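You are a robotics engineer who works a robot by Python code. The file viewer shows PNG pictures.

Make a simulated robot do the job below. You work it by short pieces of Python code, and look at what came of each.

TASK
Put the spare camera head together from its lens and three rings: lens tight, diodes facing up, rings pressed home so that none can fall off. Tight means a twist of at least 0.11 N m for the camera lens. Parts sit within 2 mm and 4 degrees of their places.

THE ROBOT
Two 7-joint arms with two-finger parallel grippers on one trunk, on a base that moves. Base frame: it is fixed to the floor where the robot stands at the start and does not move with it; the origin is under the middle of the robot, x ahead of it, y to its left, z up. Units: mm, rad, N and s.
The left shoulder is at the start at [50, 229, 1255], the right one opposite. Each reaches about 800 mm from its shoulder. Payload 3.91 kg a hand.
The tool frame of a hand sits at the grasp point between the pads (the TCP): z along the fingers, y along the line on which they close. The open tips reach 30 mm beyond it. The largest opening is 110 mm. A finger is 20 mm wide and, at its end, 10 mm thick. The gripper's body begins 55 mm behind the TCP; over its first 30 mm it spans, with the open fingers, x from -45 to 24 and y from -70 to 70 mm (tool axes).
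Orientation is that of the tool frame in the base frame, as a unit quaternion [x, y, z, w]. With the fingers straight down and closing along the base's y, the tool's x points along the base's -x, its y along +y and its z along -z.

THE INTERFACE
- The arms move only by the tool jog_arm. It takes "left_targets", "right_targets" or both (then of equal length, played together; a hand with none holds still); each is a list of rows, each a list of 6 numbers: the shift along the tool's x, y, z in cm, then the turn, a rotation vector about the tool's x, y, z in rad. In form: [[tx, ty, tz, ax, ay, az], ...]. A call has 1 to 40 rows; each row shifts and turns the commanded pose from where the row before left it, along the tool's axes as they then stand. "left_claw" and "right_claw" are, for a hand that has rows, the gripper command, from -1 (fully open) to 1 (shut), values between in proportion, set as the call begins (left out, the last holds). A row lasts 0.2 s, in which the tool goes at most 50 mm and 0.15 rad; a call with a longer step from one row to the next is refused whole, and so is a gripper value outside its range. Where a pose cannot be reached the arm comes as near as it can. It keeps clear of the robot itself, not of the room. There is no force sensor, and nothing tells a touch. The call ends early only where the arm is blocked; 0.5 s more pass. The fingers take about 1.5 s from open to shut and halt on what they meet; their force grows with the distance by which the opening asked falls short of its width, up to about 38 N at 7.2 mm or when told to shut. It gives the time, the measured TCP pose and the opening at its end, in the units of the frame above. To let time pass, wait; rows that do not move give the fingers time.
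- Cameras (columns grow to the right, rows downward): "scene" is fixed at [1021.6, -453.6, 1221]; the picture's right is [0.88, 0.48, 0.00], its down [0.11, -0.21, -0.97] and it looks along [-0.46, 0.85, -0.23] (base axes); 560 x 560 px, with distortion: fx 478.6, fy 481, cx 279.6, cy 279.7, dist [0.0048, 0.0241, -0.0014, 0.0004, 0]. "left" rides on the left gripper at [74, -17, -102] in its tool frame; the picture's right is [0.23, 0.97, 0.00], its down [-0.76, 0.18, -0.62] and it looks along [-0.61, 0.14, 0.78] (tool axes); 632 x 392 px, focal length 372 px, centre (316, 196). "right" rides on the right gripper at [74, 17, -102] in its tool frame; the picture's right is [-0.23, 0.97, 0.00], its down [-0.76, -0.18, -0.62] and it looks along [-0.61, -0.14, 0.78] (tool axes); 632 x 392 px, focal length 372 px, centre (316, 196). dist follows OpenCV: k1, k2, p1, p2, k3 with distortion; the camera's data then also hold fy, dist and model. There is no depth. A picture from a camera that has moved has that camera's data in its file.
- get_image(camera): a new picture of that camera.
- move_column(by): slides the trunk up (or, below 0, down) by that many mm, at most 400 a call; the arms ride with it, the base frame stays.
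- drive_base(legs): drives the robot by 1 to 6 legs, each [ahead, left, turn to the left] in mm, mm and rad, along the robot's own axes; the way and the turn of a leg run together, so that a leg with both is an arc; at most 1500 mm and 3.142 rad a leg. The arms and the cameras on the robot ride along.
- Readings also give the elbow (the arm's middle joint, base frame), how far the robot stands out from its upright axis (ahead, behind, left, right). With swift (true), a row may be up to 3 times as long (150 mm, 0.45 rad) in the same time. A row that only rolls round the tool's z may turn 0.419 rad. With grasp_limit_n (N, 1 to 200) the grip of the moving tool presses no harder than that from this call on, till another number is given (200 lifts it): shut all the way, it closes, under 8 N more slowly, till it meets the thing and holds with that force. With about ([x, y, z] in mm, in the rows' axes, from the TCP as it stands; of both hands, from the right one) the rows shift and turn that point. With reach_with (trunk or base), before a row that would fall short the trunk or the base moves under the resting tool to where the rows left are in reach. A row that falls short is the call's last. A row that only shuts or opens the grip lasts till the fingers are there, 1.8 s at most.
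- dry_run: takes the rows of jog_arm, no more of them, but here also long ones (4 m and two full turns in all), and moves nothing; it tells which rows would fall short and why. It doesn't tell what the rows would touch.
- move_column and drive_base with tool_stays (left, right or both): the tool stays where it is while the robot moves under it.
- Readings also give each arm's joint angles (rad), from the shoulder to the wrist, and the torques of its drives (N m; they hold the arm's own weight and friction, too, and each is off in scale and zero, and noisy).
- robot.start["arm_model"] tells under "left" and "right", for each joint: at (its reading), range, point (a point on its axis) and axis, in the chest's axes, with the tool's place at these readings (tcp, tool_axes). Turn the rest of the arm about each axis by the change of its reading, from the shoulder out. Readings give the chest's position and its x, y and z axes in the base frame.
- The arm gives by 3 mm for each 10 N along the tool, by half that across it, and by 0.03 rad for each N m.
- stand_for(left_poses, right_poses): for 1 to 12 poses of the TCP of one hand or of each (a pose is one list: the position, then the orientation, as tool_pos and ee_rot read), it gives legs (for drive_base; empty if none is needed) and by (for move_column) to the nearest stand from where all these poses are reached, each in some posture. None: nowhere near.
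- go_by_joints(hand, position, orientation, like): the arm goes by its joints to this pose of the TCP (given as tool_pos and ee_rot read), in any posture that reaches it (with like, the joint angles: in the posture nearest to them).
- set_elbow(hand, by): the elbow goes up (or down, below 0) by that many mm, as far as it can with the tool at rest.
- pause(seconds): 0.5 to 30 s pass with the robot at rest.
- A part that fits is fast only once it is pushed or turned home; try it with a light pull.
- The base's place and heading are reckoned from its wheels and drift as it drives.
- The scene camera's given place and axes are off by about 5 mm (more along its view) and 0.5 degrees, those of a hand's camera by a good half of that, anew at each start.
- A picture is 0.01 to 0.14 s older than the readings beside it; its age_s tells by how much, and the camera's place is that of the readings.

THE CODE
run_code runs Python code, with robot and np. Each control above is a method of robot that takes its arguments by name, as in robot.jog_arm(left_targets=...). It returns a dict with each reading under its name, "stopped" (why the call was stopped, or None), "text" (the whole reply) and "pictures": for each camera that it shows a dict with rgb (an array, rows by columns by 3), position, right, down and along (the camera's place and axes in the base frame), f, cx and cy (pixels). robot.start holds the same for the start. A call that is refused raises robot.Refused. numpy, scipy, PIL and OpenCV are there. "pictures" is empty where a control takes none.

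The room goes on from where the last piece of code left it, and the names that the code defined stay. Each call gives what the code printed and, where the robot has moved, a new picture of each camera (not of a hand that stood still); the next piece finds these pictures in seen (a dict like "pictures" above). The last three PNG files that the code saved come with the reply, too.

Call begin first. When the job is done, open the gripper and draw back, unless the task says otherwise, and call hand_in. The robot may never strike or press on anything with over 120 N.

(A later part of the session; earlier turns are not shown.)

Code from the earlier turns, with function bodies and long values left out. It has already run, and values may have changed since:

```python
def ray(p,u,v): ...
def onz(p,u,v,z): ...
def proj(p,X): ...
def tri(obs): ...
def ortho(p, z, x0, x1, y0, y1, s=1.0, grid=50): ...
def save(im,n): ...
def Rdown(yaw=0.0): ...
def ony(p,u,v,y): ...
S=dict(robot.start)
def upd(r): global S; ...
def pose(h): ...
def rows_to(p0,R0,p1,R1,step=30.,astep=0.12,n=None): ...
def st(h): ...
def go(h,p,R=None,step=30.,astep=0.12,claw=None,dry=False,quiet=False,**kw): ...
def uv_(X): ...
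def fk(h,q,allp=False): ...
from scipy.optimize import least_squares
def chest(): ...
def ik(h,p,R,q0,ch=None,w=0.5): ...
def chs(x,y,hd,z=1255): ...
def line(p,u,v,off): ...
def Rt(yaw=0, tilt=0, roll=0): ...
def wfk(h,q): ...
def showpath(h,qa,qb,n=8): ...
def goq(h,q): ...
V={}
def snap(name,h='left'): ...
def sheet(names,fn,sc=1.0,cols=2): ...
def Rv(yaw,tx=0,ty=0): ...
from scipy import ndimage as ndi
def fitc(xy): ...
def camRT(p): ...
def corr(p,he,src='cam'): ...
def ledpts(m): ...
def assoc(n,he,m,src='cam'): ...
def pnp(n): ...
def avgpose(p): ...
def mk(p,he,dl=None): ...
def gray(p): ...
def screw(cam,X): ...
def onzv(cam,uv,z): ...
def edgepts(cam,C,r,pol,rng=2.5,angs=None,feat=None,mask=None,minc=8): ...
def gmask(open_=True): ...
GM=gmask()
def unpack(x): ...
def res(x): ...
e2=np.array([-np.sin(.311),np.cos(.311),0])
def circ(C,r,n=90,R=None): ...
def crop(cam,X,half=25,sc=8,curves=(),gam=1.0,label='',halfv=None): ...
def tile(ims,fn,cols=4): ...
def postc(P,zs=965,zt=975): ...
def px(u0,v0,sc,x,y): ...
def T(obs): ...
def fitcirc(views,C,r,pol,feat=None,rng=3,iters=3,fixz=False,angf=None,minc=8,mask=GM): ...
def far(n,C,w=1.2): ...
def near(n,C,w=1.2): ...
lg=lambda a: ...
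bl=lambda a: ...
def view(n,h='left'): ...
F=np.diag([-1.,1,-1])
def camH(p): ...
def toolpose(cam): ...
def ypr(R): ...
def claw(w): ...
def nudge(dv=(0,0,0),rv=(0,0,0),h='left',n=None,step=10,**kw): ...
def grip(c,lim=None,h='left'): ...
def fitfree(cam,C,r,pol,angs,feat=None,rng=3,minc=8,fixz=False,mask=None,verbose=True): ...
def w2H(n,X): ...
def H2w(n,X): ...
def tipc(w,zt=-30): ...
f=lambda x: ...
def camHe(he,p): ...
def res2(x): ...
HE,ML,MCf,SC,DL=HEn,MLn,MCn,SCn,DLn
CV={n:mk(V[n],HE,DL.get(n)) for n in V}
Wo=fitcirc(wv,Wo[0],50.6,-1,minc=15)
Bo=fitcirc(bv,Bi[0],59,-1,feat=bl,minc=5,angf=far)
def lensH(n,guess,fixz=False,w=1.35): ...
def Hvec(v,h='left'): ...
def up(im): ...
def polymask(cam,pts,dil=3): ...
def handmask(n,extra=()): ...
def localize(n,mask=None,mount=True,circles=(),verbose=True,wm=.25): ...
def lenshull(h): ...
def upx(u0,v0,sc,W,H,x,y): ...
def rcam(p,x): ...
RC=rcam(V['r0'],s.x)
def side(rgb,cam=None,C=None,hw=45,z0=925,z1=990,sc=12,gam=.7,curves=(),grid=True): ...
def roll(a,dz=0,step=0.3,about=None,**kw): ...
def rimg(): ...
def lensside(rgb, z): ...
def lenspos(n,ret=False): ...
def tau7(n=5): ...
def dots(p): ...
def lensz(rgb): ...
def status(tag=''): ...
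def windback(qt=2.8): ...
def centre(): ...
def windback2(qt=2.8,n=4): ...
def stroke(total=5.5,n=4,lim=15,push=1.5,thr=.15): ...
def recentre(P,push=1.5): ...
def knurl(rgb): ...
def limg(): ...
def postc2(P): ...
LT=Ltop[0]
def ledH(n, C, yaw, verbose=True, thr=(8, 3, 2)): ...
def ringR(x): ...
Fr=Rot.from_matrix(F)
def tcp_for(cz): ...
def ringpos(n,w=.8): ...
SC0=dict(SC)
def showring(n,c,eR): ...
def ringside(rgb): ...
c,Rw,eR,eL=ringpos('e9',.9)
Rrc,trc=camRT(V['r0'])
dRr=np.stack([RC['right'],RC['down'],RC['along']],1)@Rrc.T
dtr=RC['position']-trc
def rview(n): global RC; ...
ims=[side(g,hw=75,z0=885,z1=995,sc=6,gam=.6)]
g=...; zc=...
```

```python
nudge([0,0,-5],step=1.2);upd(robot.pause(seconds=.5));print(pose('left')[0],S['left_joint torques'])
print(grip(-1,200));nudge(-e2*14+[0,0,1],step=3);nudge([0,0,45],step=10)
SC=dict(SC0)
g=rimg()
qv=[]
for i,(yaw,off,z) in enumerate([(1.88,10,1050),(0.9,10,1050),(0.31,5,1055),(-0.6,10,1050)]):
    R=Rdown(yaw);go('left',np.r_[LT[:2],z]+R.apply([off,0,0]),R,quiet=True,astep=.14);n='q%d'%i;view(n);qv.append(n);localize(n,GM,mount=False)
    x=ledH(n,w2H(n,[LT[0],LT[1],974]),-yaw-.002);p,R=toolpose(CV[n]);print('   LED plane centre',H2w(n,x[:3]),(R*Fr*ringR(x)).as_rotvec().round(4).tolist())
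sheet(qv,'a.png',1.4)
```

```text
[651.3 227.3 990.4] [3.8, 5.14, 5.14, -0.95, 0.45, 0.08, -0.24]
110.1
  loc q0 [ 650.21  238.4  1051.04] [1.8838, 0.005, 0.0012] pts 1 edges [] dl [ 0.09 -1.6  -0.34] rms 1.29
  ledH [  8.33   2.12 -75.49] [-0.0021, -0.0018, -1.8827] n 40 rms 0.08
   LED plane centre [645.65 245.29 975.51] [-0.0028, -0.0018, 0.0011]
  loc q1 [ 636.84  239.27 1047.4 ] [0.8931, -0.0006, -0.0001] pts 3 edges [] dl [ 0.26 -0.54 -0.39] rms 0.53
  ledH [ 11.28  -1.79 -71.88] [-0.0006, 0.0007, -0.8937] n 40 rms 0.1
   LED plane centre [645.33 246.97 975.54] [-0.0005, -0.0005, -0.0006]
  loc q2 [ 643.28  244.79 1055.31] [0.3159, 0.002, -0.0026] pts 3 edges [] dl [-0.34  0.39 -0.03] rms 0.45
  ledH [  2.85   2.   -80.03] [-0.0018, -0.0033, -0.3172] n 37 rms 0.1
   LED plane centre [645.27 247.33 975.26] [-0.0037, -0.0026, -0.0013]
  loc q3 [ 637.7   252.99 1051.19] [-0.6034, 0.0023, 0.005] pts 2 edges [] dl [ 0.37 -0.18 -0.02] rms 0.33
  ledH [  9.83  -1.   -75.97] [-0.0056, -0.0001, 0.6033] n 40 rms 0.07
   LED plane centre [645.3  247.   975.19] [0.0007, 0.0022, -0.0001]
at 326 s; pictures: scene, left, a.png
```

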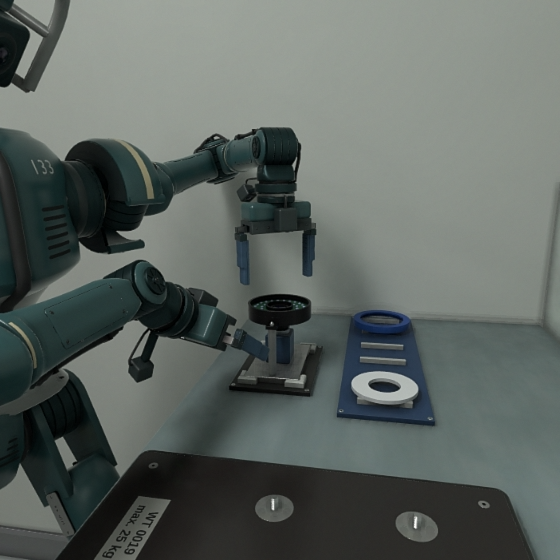

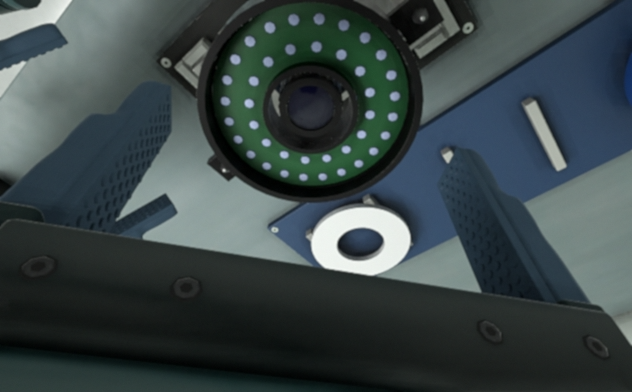

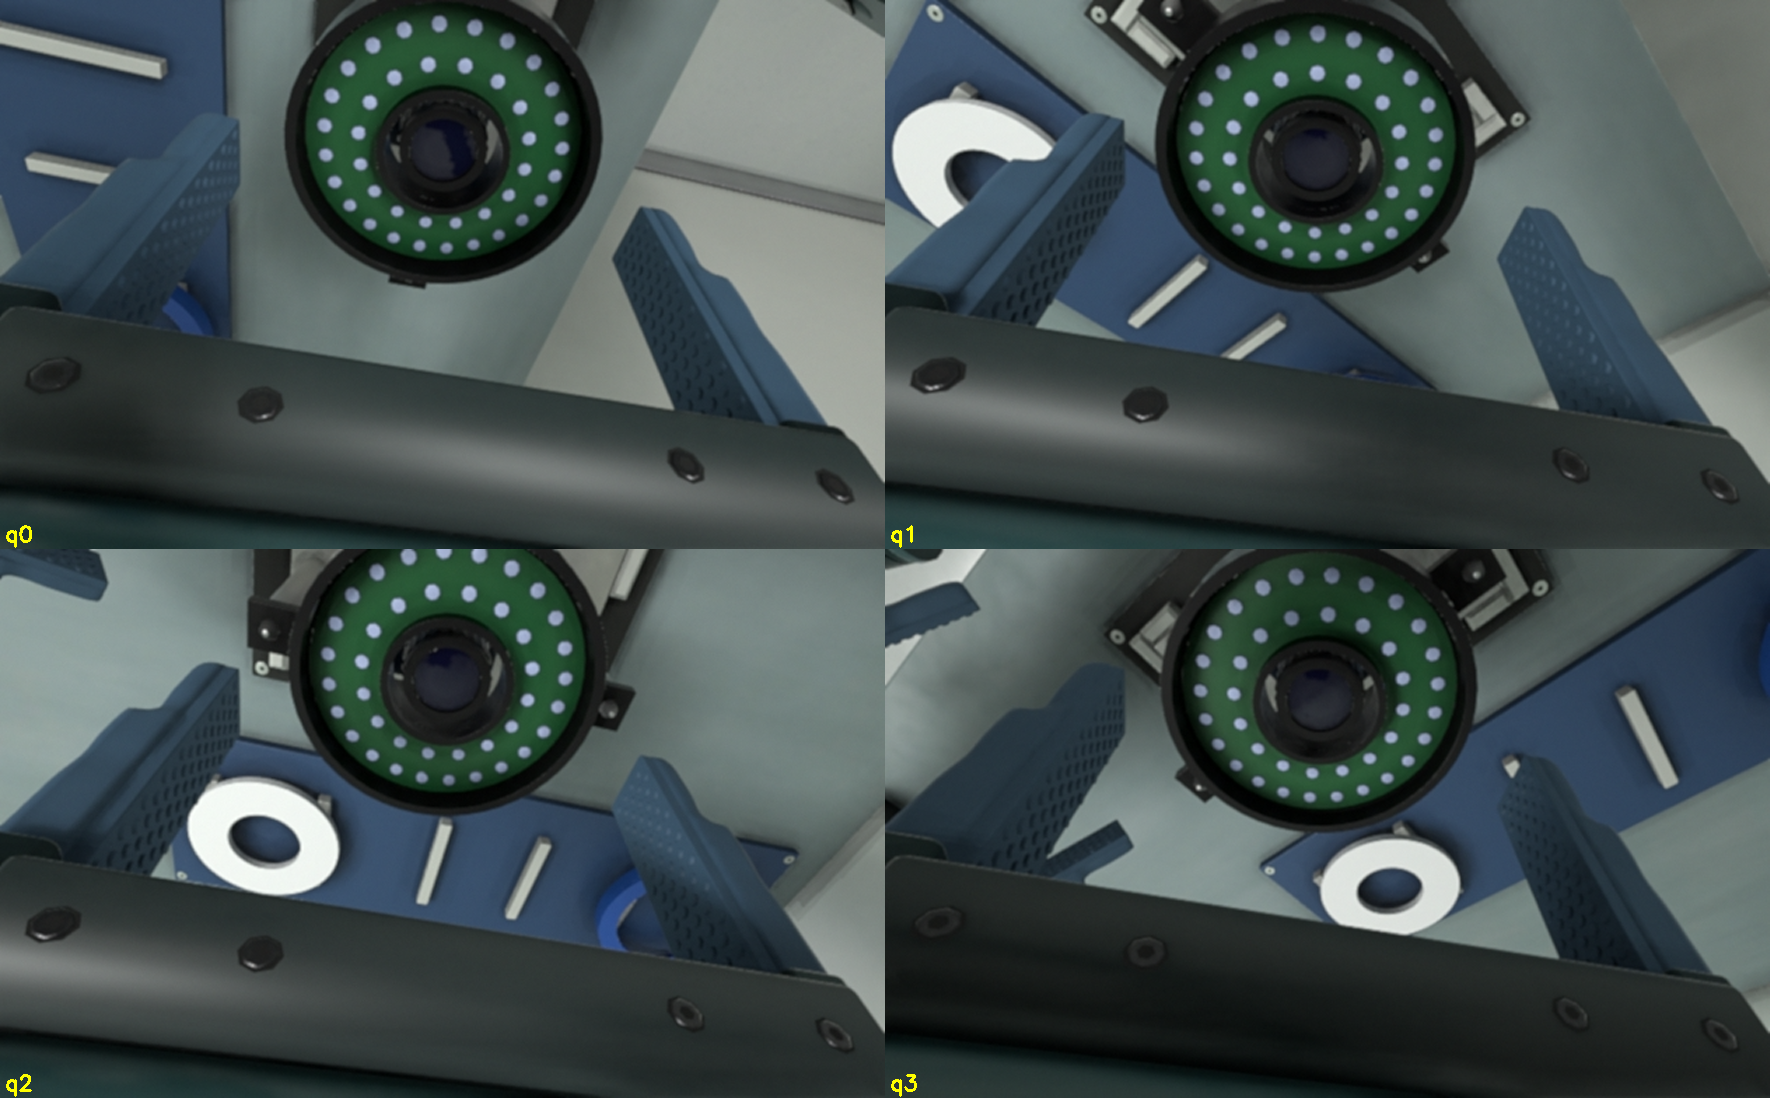

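```python
g=rimg()
save(np.hstack([side(V['r1']['rgb'],hw=80,z0=850,z1=995,sc=6,gam=.6),side(g,hw=80,z0=850,z1=995,sc=6,gam=.6)]),'a.png')
LP=np.array([645.3,247.1,975.3])
tile([crop(CV[n],LP+np.r_[(LP-CV[n]['position'])[:2]/np.hypot(*(LP-CV[n]['position'])[:2])*40,4],70,7,gam=.4,halfv=45) for n in('q1','q2')],'b.png',2)
```

```text
at 326 s; pictures: a.png, b.png
```

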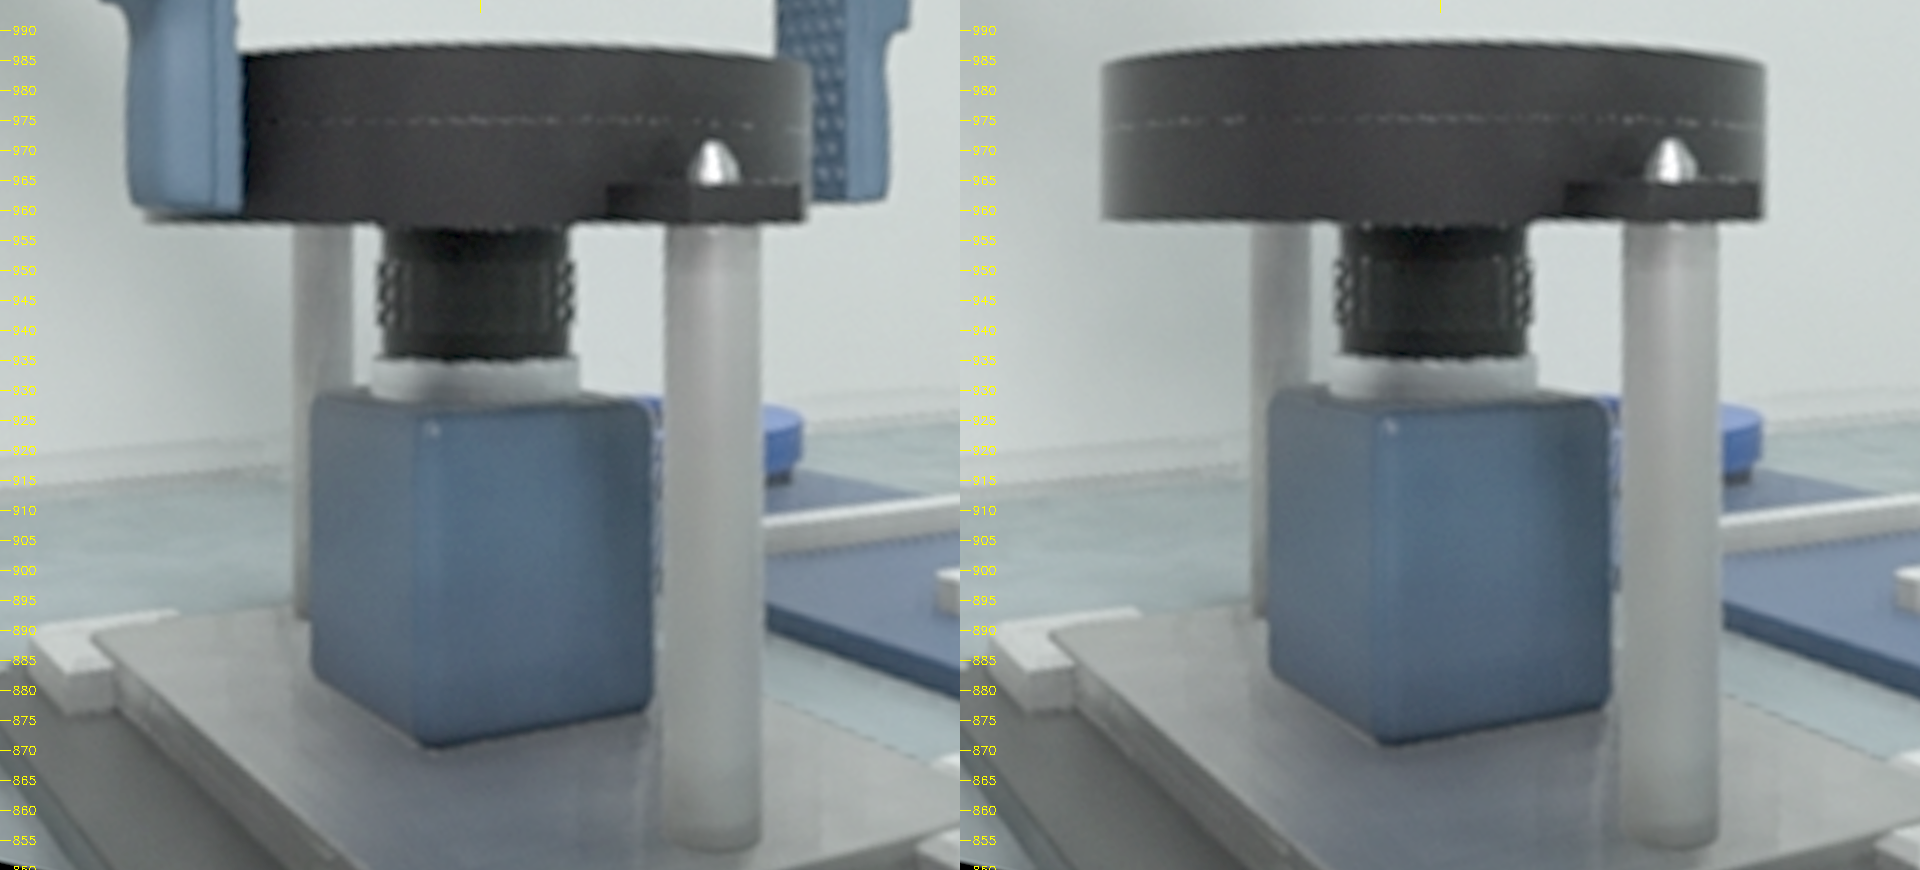

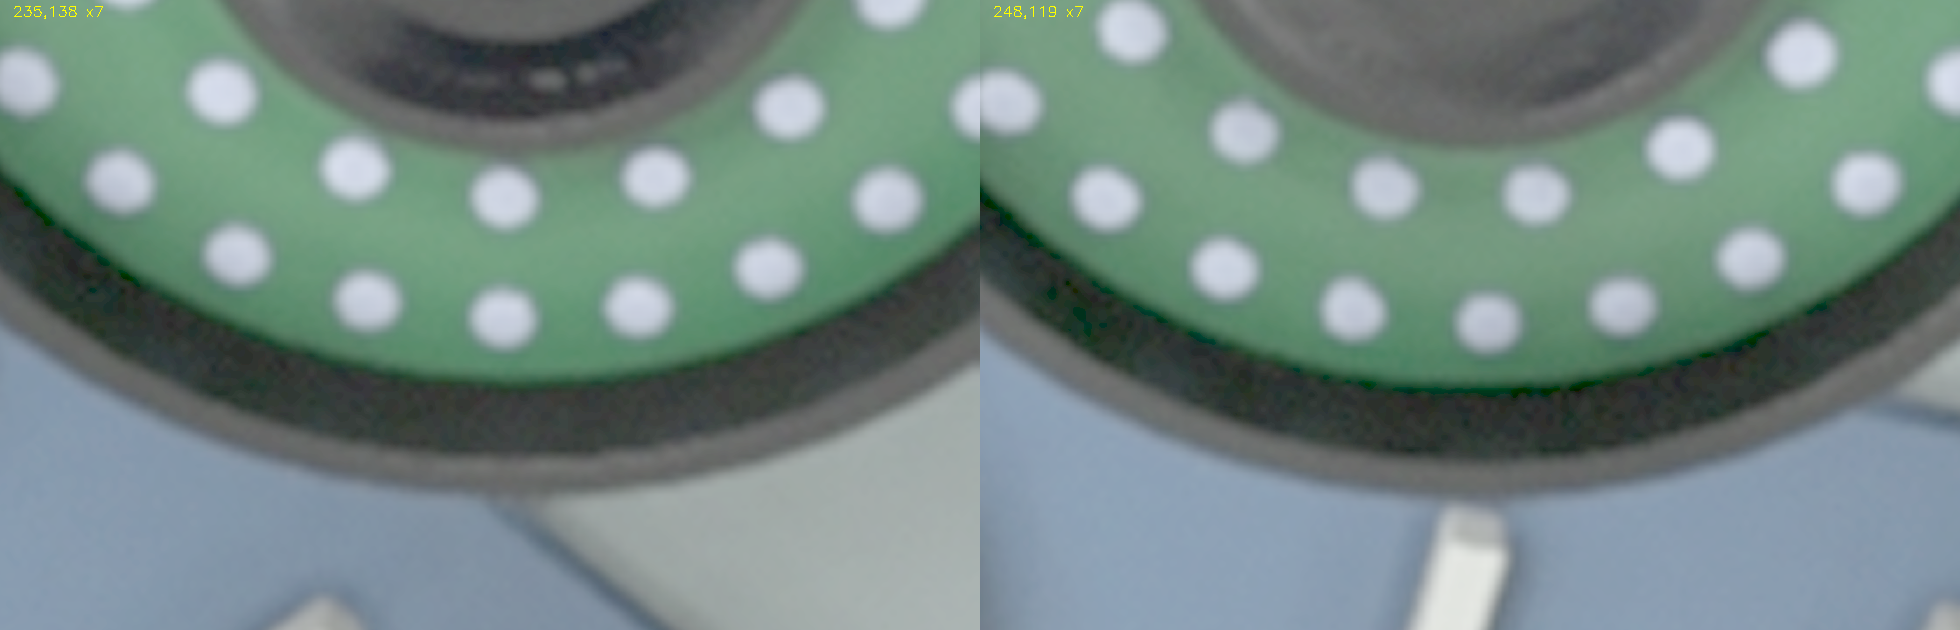

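```python
Wc=Wo[0].copy();Bc=Bo[0].copy()
go('left',[760,260,1060],Rdown(0.31),quiet=True)
R=Rv(0.31,0,-0.45);go('left',Wc-R.apply([-5,0,95]),R);view('w0');localize('w0',GM,mount=False)
go('left',Wc+[0,0,95],Rdown(0.31),quiet=True);view('w1');localize('w1',GM,mount=False)
go('left',Wc+[0,0,95],Rdown(1.88),quiet=True);view('w2');localize('w2',GM,mount=False)
Wo=fitcirc(['w0','w1','w2'],Wc,50.6,-1,minc=15,angf=far);Wi=fitcirc(['w0','w1','w2'],Wc,24.3,1,minc=15)
Wb=fitcirc(['w0','w1','w2'],Wc-[0,0,4.5],24.3,1,minc=8,angf=lambda n,C:far(n,C,.8),rng=1.5)
save(crop(CV['w0'],Wc,140,6,[circ(*Wo),circ(Wo[0]-[0,0,4.5],Wo[1]),circ(*Wi),circ(Wi[0]-[0,0,4.5],Wi[1])],halfv=90),'a.png')
save(side(V['r1']['rgb'],C=Wc,hw=65,z0=855,z1=905,sc=12,gam=1),'b.png')
```

```text
left t 328.9 [795.9 206.1 966.3] ypr [0.31, -0.458, -0.01] open 110.1 q [0.791, 1.302, -0.817, 2.215, 0.986, -1.518, 1.23] tau [7.08, 4.58, 6.57, -0.13, -0.4, 0.26, -0.2] elb [523.0, 410.9, 1108.1]
  loc w0 [796.6  205.59 967.09] [0.3101, -0.458, -0.01] pts 1 edges [] dl [ 0.18 -0.    0.27] rms 0.29
  loc w1 [847.95 222.34 979.14] [0.3143, 0.0039, 0.0026] pts 1 edges [] dl [ 0.8  -0.4   0.35] rms 0.76
  loc w2 [844.49 222.1  980.86] [1.878, -0.0025, -0.0025] pts 1 edges [] dl [-0.04  0.01  0.03] rms 0.04
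[843.09 221.6  883.26] 51.28 n 120 mad 0.19
[843.06 221.67 883.86] 24.39 n 216 mad 0.37
[843.08 221.61 877.03] 25.41 n 120 mad 0.09
at 335 s; pictures: scene, left, a.png, b.png
```

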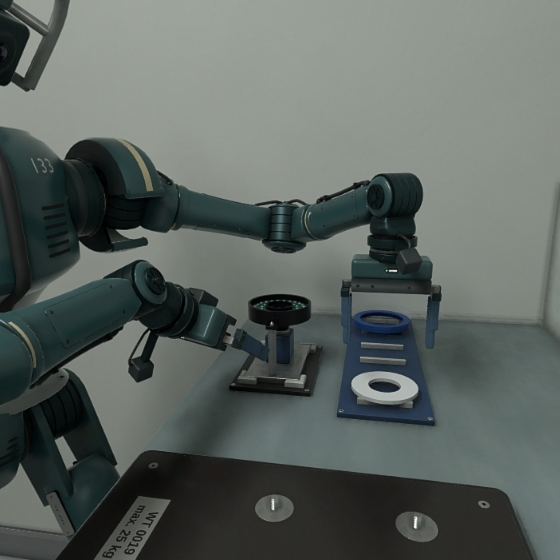

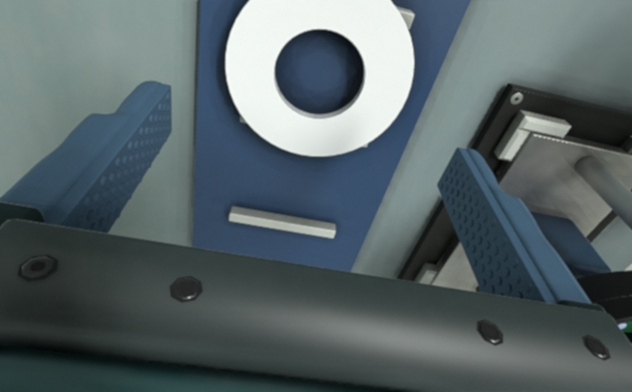

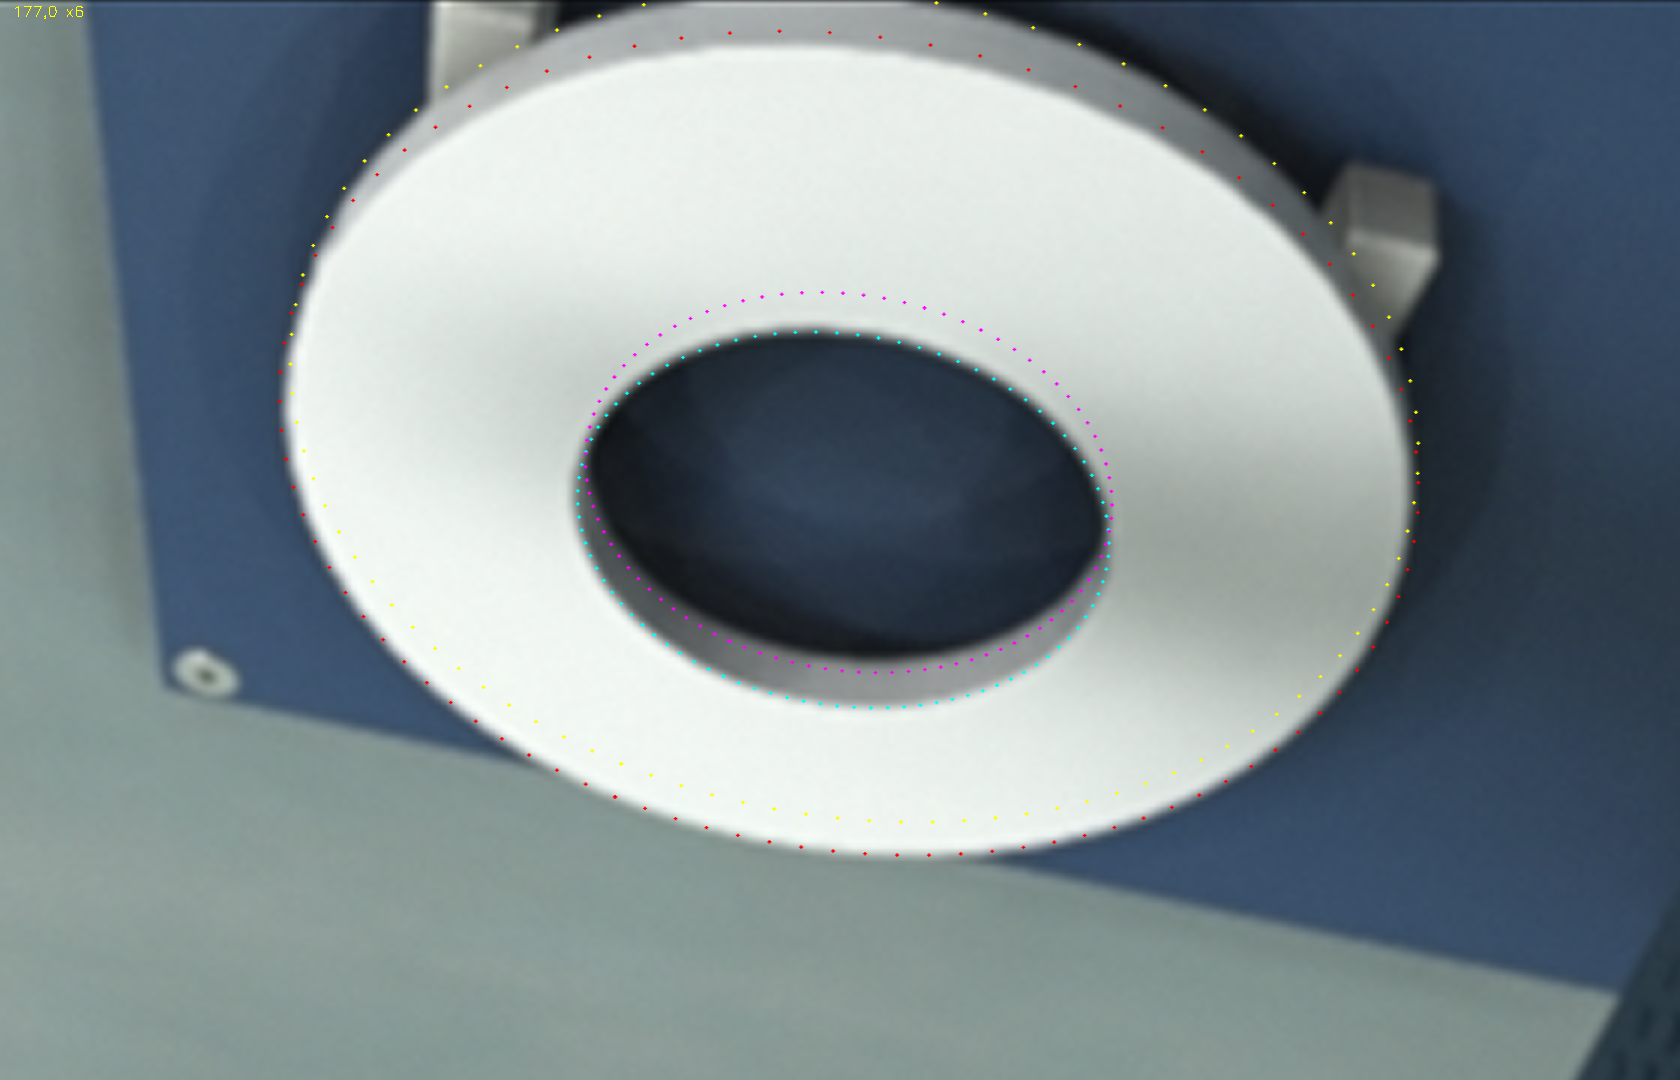

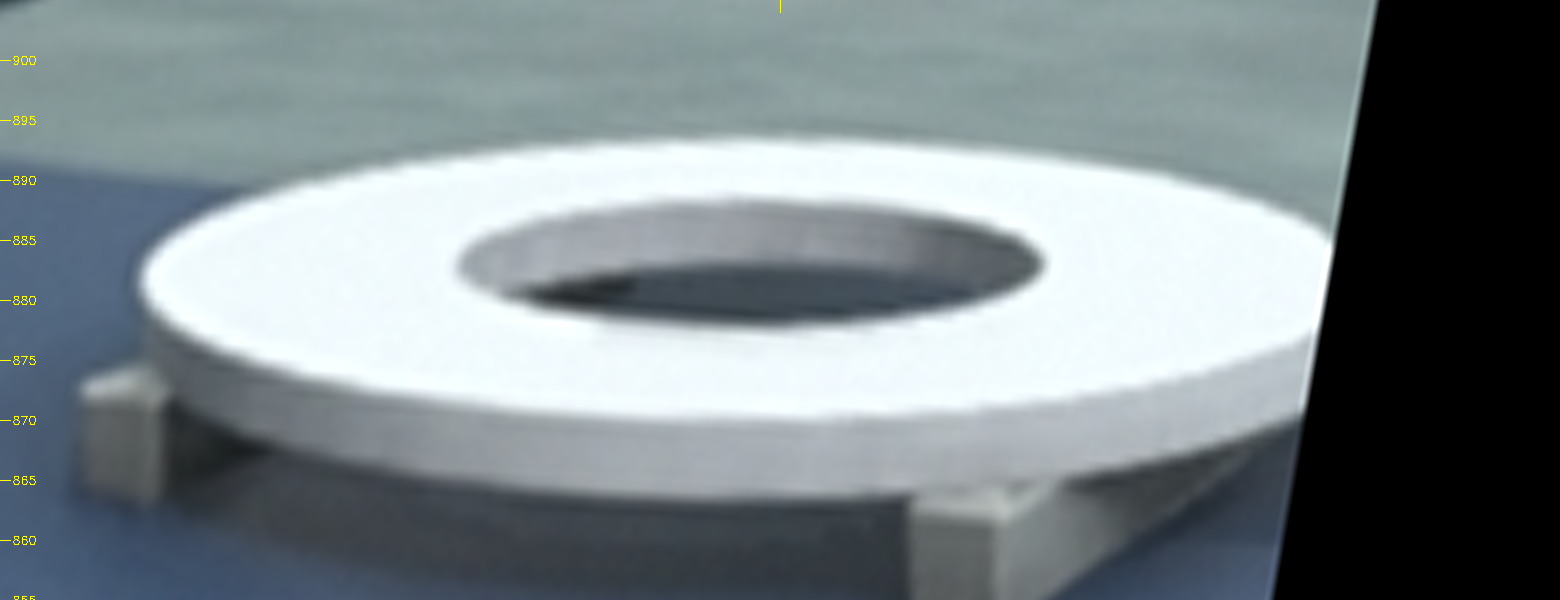

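```python
Wc=np.array([843.15,221.65,883.8]);YW=0.31
def whiteH(n,g,w=None,fixz=False):
    c=camH(V[n]);m=handmask(n);C=np.array(g,float)
    for it in range(3):
        rg=3 if it==0 else 1.2
        Eo=edgepts(c,C,50.6,-1,rg,mask=m,minc=20);Ei=edgepts(c,C,24.35,1,rg,mask=m,minc=20,angs=np.pi-.23+np.linspace(-1.3,1.3,40))
        Ei2=edgepts(c,C,24.35,1,min(rg,.9),mask=m,minc=20,angs=-.23+np.linspace(-1.3,1.3,40)) if it else np.zeros((0,2))
        a=np.arctan2(*(onzv(c,Eo,C[2])[:,:2]-C[:2]).T[::-1]) if len(Eo) else np.zeros(0);Eo=Eo[np.cos(a+.23)>-.45]
        Ei=np.r_[Ei,Ei2]
        def f(x):
            z=g[2] if fixz else x[2]
            return np.r_[np.linalg.norm(onzv(c,Eo,z)[:,:2]-x[:2],axis=1)-50.6,np.linalg.norm(onzv(c,Ei,z)[:,:2]-x[:2],axis=1)-24.35]
        s=least_squares(f,C,loss='cauchy',f_scale=.2);C=np.r_[s.x[:2],g[2] if fixz else s.x[2]]
    print('  whiteH',C,len(Eo),len(Ei),np.median(abs(s.fun)).round(2));return C
go('left',Wc+[0,0,50],Rdown(YW));view('w3');p,R=localize('w3',GM,mount=False);h=whiteH('w3',w2H('w3',Wc));print(w2H('w3',Wc))
nudge(Hvec([h[0],h[1],0])+[0,0,h[2]+36],rv=(Rdown(YW)*R.inv()).as_rotvec(),step=5);view('w3');p,R=localize('w3',GM,mount=False);h=whiteH('w3',w2H('w3',Wc));print(w2H('w3',Wc))
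nudge(Hvec([h[0],h[1],0])+[0,0,h[2]+26],step=3);view('w3');p,R=localize('w3',GM,mount=False);h=whiteH('w3',w2H('w3',Wc));print(w2H('w3',Wc))
g=rimg();save(side(g,C=Wc,hw=75,z0=855,z1=925,sc=10,gam=1),'b.png')
```

```text
left t 337.8 [842.1 220.3 933.6] ypr [0.315, -0.0, 0.002] open 110.1 q [1.016, 1.068, -0.96, 1.66, 1.323, -1.703, 0.911] tau [11.4, 2.26, 6.61, 0.34, -0.11, 0.05, -0.16] elb [585.2, 370.9, 1090.3]
  loc w3 [843.29 219.68 934.8 ] [0.3115, -0.0008, 0.0004] pts 1 edges [] dl [ 0.32 -0.07  0.26] rms 0.34
  whiteH [  0.38   1.73 -50.65] 46 80 0.11
[  0.43   1.9  -51.  ]
  loc w3 [842.67 220.9  920.16] [0.3138, -0.0002, -0.0004] pts 1 edges [] dl [ 0.52 -0.28  0.48] rms 0.59
  whiteH [  0.2    0.41 -35.69] 46 80 0.19
[  0.68   0.58 -36.36]
  loc w3 [842.17 222.76 909.67] [0.3141, 0.0013, -0.0003] pts 1 edges [] dl [-0.15 -0.22 -0.15] rms 0.25
  whiteH [  0.24  -1.59 -25.09] 43 80 0.2
[  0.63  -1.35 -25.87]
at 341 s; pictures: scene, left, b.png
```

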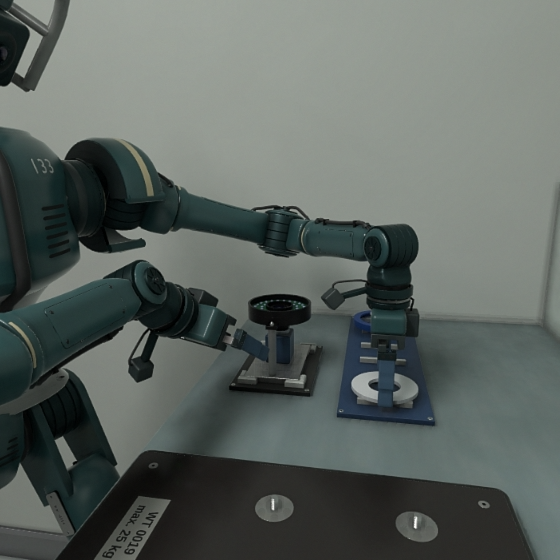

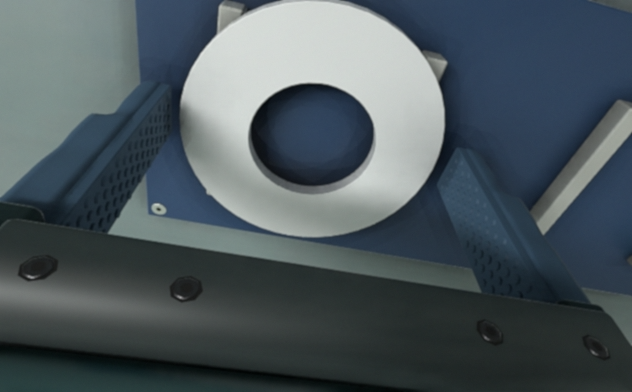

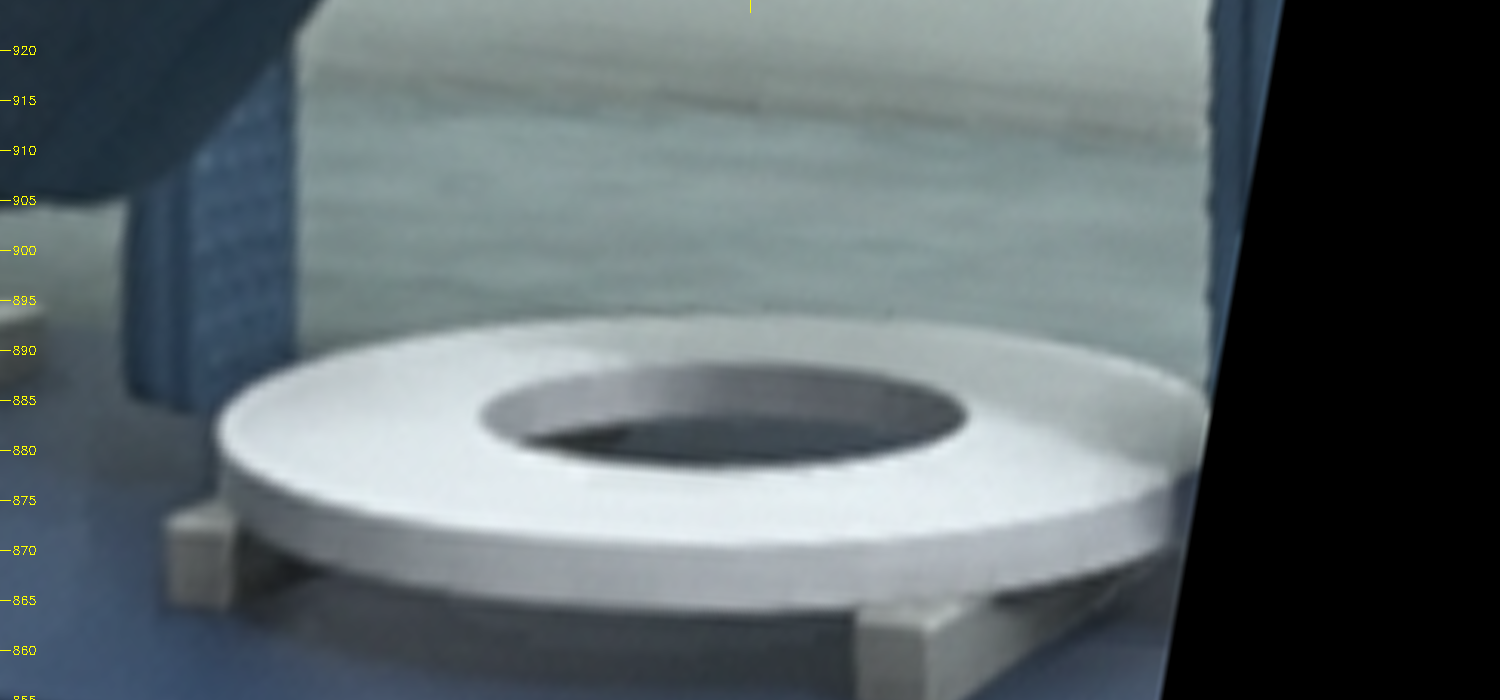

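```python
nudge(Hvec([0.3,h[1]*.8,0])+[0,0,.7],step=3);view('w3');p,R=localize('w3',GM,mount=False);h=whiteH('w3',w2H('w3',Wc));print(w2H('w3',Wc))
print('opening',grip(1,16));view('w4');h=whiteH('w4',h)
nudge([0,0,8],step=3);upd(robot.pause(seconds=1.5));view('w5');h=whiteH('w5',h);st('left')
g=rimg();save(side(g,C=Wc,hw=75,z0=855,z1=925,sc=10,gam=1),'b.png')
```

```text
loc w3 [844.05 221.33 910.81] [0.3132, -0.0003, 0.0006] pts 1 edges [] dl [0.11 0.14 0.11] rms 0.17
  whiteH [ -1.21   0.4  -26.26] 44 80 0.2
[ -0.77   0.57 -27.01]
opening 99.5
  whiteH [ -1.22  -0.18 -26.04] 35 80 0.19
  whiteH [ -1.18  -0.13 -26.18] 35 80 0.19
left t 347.2 [842.6 221.7 917.2] ypr [0.315, -0.0, 0.002] open 99.5 q [0.983, 1.066, -0.965, 1.649, 1.306, -1.667, 0.902] tau [11.17, 3.23, 6.73, 0.3, -0.09, 0.05, -0.16] elb [584.9, 369.0, 1083.9]
at 347 s; pictures: scene, left, b.png
```

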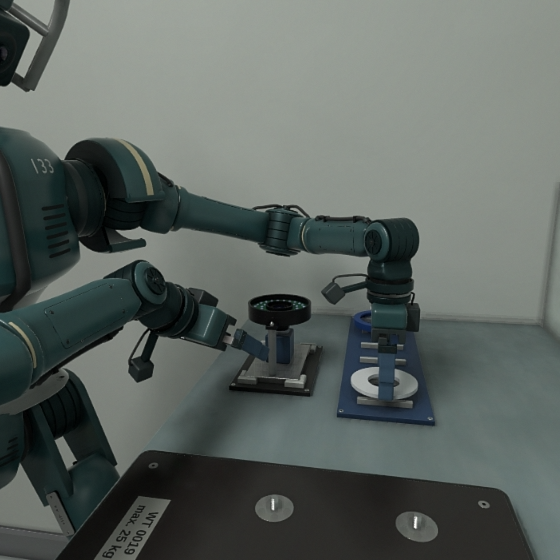

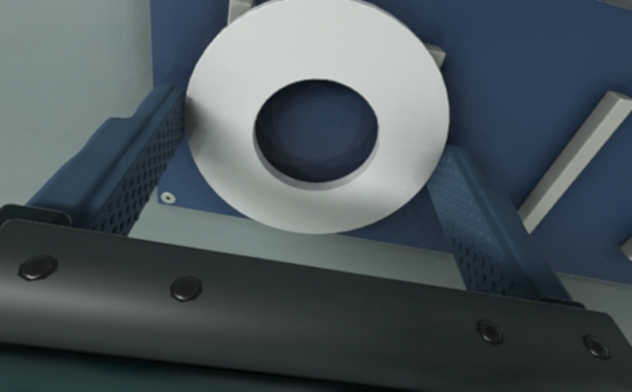

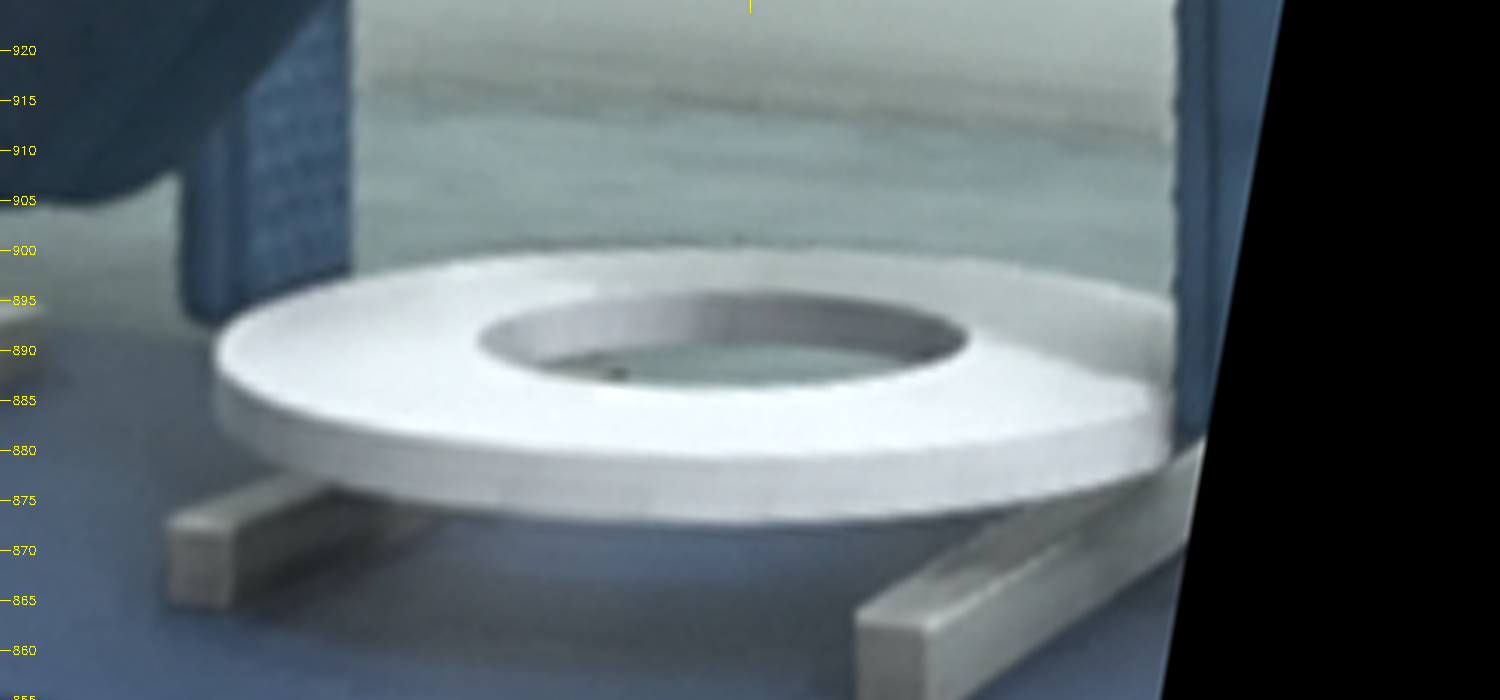

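```python
WH=h.copy();RIM=LP+[0,0,8.4]
nudge([0,0,26],h='right')
p0=pose('left')[0];go('left',[p0[0],p0[1],1045],Rdown(YW),step=15,quiet=True)
tg=RIM-Rdown(YW).apply(F@(WH-[0,0,6]))
go('left',tg+[0,0,28],Rdown(YW),step=15,quiet=True);go('left',tg+[0,0,20],Rdown(YW),step=5)
g=rview('r2');view('w6');h=whiteH('w6',WH);print(RC['position'])
save(side(g,C=RIM,hw=75,z0=950,z1=1025,sc=12,gam=.7),'a.png')
```

```text
left t 354.4 [ 647.1  246.7 1037.2] ypr [0.307, -0.006, -0.001] open 99.5 q [1.089, 1.758, -0.857, 2.358, 1.796, -1.674, 1.054] tau [3.19, 3.31, 5.33, -2.23, -0.1, 0.14, -0.13] elb [412.9, 432.9, 1189.8]
  whiteH [ -1.16  -0.31 -26.03] 33 80 0.16
[596.65 -18.04 983.13]
at 355 s; pictures: scene, right, left, a.png
```

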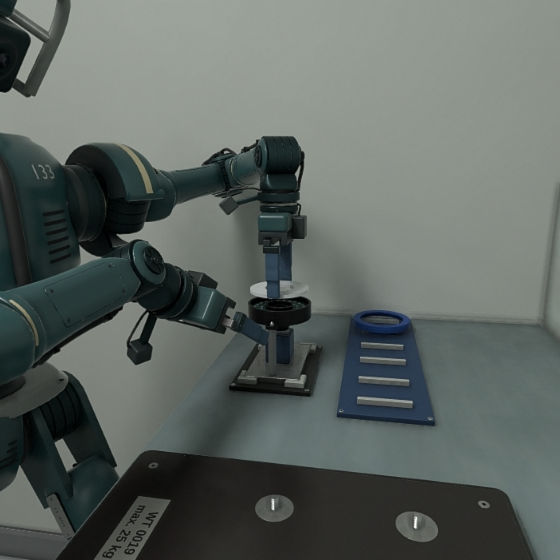

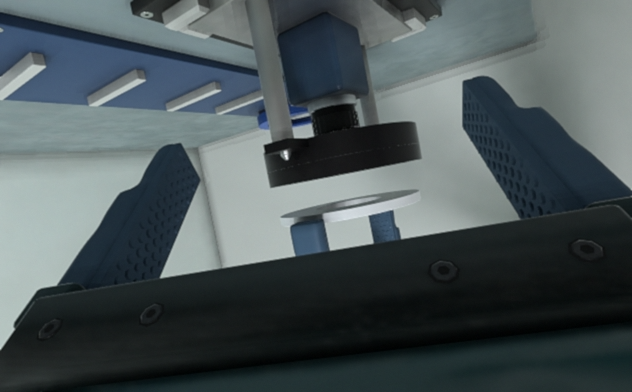

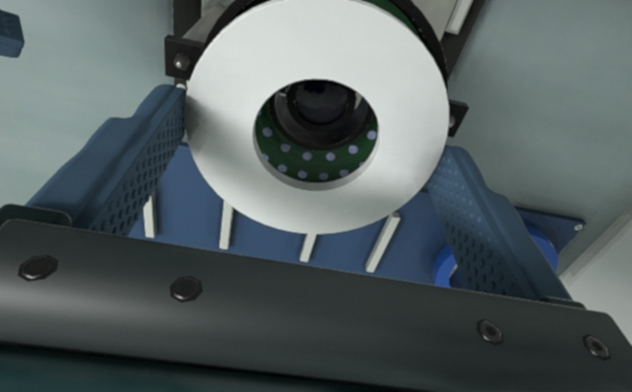

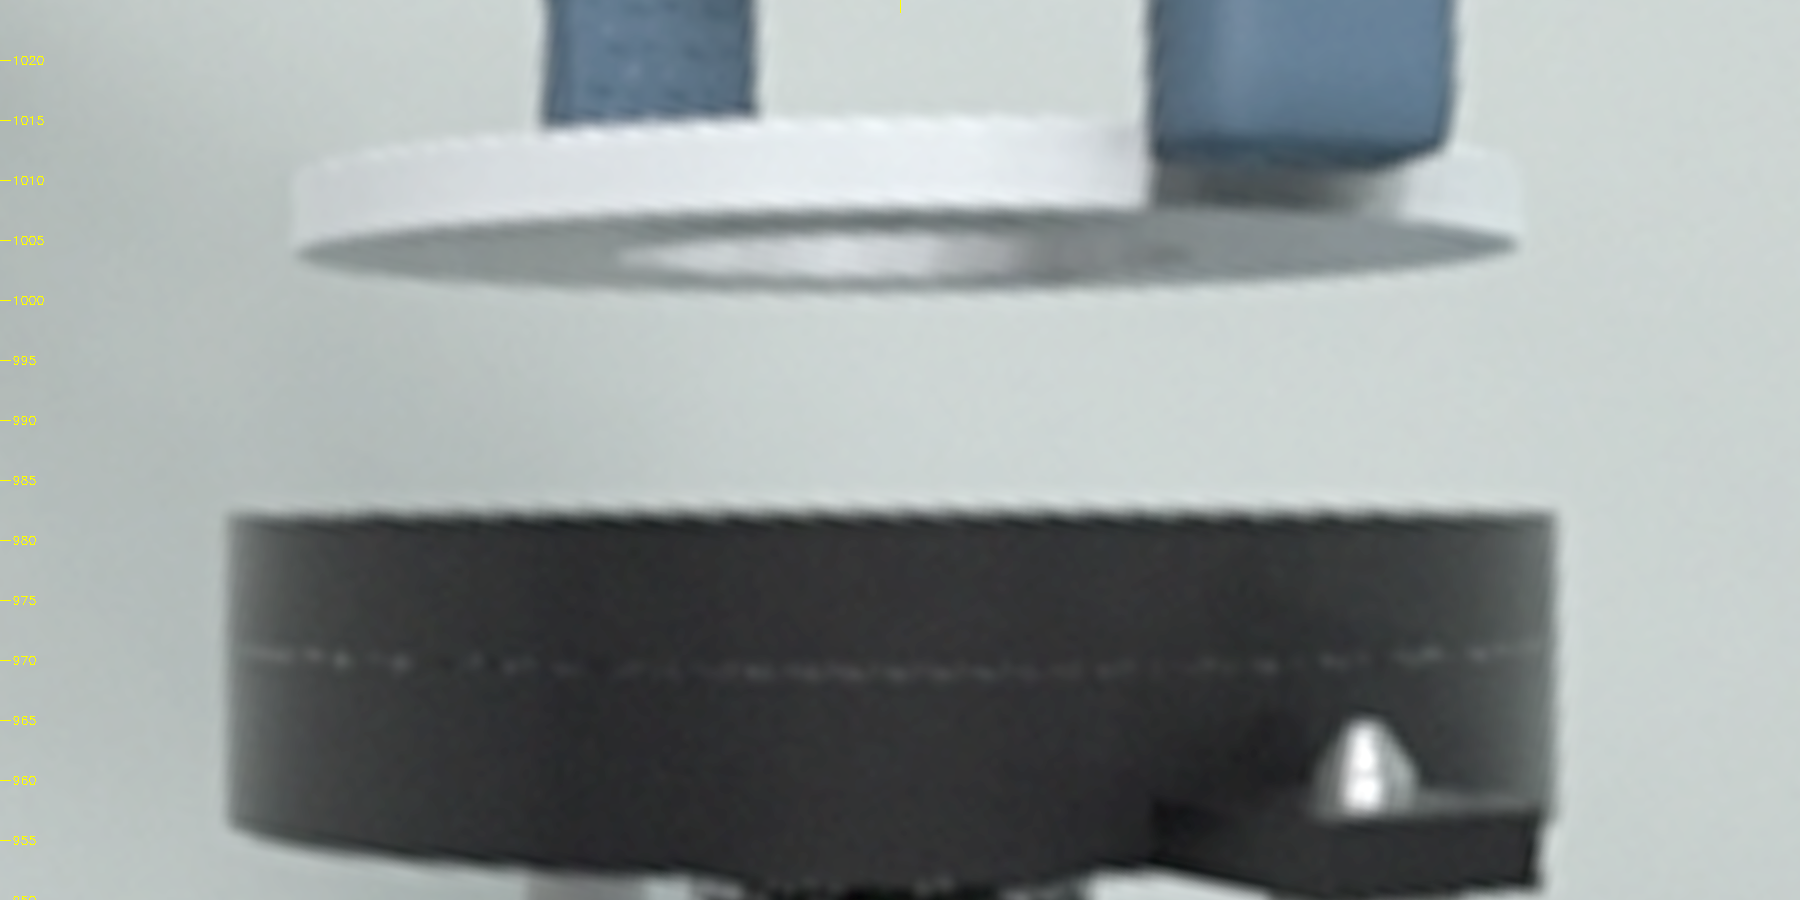

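```python
ML2=np.r_[LP,ML[3:5],ML[5:]-0.0005]
def seen_dots(n,c,vis):
    M=ledpts(ML2);out=[];b=V[n]['rgb'][...,2].astype(float)
    for X in M:
        if not vis(X):continue
        g_=np.arange(-4.5,4.51,.25);gx,gy=np.meshgrid(g_,g_);w=proj(c,np.c_[gx.ravel(),gy.ravel(),0*gx.ravel()]+X)
        im=ndi.map_coordinates(b,[w[:,1],w[:,0]],order=1).reshape(gx.shape);lo=np.percentile(im,30);hi=im[10:-10,10:-10].max()
        m=im>(lo+hi)/2;l,k=ndi.label(m);i=np.unravel_index(im[10:-10,10:-10].argmax(),(17,17));m=l==l[i[0]+10,i[1]+10]
        if hi-lo<25 or m[0].any() or m[-1].any() or m[:,0].any() or m[:,-1].any() or not(10<m.sum()/16<26):continue
        out.append((X,proj(c,X+[gx[m].mean(),gy[m].mean(),0])[0]))
    return out
def locA(n,vis,circles=(),mask=None):
    dl=np.zeros(6)
    for it in range(2):
        c=mk(V[n],HE,dl);O=seen_dots(n,c,lambda X:vis(c,X));EE=[]
        for C,r,pol,feat,angs,minc in circles:
            E=edgepts(c,C,r,pol,2 if it==0 else 1.,mask=mask,minc=minc,feat=feat,angs=angs)
            if len(E):EE.append((C,r,E))
        def f(x):
            c=mk(V[n],HE,x);return np.concatenate([x[:3]/.5,x[3:]/.001]+[(proj(c,X)[0]-w)/.4 for X,w in O]+[(np.linalg.norm(onzv(c,E,C[2])[:,:2]-C[:2],axis=1)-r)/.3 for C,r,E in EE])
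        s=least_squares(f,dl,x_scale=[1,1,1,.003,.003,.003],loss='soft_l1');dl=s.x
    CV[n]=mk(V[n],HE,dl);p,R=toolpose(CV[n]);print('  locA',p,ypr(R).tolist(),'dots',len(O),'edges',[len(e[2]) for e in EE],'dl',dl[:3],'rms',np.sqrt((s.fun**2).mean()).round(2));return p,R
def wvis(c,X):
    p,R=toolpose(c);W=p+R.apply(F@WH);o=c['position']
    return all(np.hypot(*(o+(X-o)*(z-o[2])/(X[2]-o[2])-W)[:2])<22.5 for z in(W[2],W[2]-6))
def edge1d(pr,x,lo,hi,pol):
    d=ndi.gaussian_filter1d(pr,4,order=1);m=(x>lo)&(x<hi);d=abs(d) if pol==0 else d*pol;return x[m][d[m].argmax()]
def sidexy(g,z,r,feat=lambda a:a.mean(2),pol=0,tol=3.5):
    im=feat(side(g,C=RIM,hw=70,z0=z-1.2,z1=z+1.2,sc=12,gam=1,grid=False).astype(float)).mean(0);x=np.arange(len(im))/12-70
    a=edge1d(im,x,-r-tol,-r+tol,pol);b=edge1d(im,x,r-tol,r+tol,-pol);return np.array([(a+b)/2,(b-a)/2])
d=RIM-RC['position'];a_=np.array([d[1],-d[0],0])/np.hypot(*d[:2])
def whitepos(n):
    view(n);g=rimg();V[n]['side']=g;wm=~polymask(camH(V[n]),circ(WH-[0,0,6],22.5),1)
    p,R=locA(n,wvis,[(LP+[0,0,4.9],23.7,1,lambda a:a[...,1],YW-.1+np.linspace(-1,1,30),4)],wm)
    b=H2w(n,WH-[0,0,6])-RIM;sl=sidexy(g,977,55.7,pol=-1);sw=sidexy(g,982+b[2]+3.5,51.3,feat=lambda a:a[...,2]-a[...,1]*.9)
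    print('  white bottom - rim',b,'along side',(b@a_).round(2),'side says',(sw[0]-sl[0]).round(2),sl,sw,'tau',S['left_joint torques']);return b,R
b,R=whitepos('w7')
nudge([-b[0],-b[1],8-b[2]],rv=(Rdown(YW)*R.inv()).as_rotvec(),step=4);b,R=whitepos('w7')
nudge([-b[0],-b[1],3-b[2]],step=2);b,R=whitepos('w7')
save(side(V['w7']['side'],C=RIM,hw=75,z0=960,z1=1005,sc=12,gam=.8),'a.png');save(crop(CV['w7'],LP,75,8,[circ(LP+[0,0,4.9],23.7),ledpts(ML2)],gam=.6,halfv=60),'b.png')
```

```text
locA [ 647.19  245.76 1037.21] [0.3069, -0.0063, -0.0008] dots 7 edges [30] dl [-0.21 -0.13 -0.28] rms 0.6
  white bottom - rim [ 1.   -1.79 21.33] along side 1.31 side says 1.17 [-0.83 55.33] [ 0.33 51.33] tau [3.2, 2.79, 5.42, -2.56, -0.09, 0.04, -0.12]
  locA [ 645.55  247.77 1023.03] [0.315, 0.0019, -0.0026] dots 3 edges [19] dl [-0.39 -0.05 -0.01] rms 1.32
  white bottom - rim [-0.87  0.08  7.16] along side -0.87 side says -1.25 [-0.83 55.33] [-2.08 51.42] tau [3.61, 3.11, 5.71, -2.39, -0.06, 0.04, -0.14]
  locA [ 646.54  246.09 1020.31] [0.315, 0.0005, -0.0028] dots 1 edges [17] dl [ 0.07 -0.81 -0.23] rms 1.58
  white bottom - rim [ 0.17 -1.59  4.44] along side 0.45 side says 0.92 [-0.83 55.33] [ 0.08 51.33] tau [3.33, 3.52, 5.5, -2.39, -0.05, 0.01, -0.15]
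at 359 s; pictures: scene, left, a.png, b.png
```

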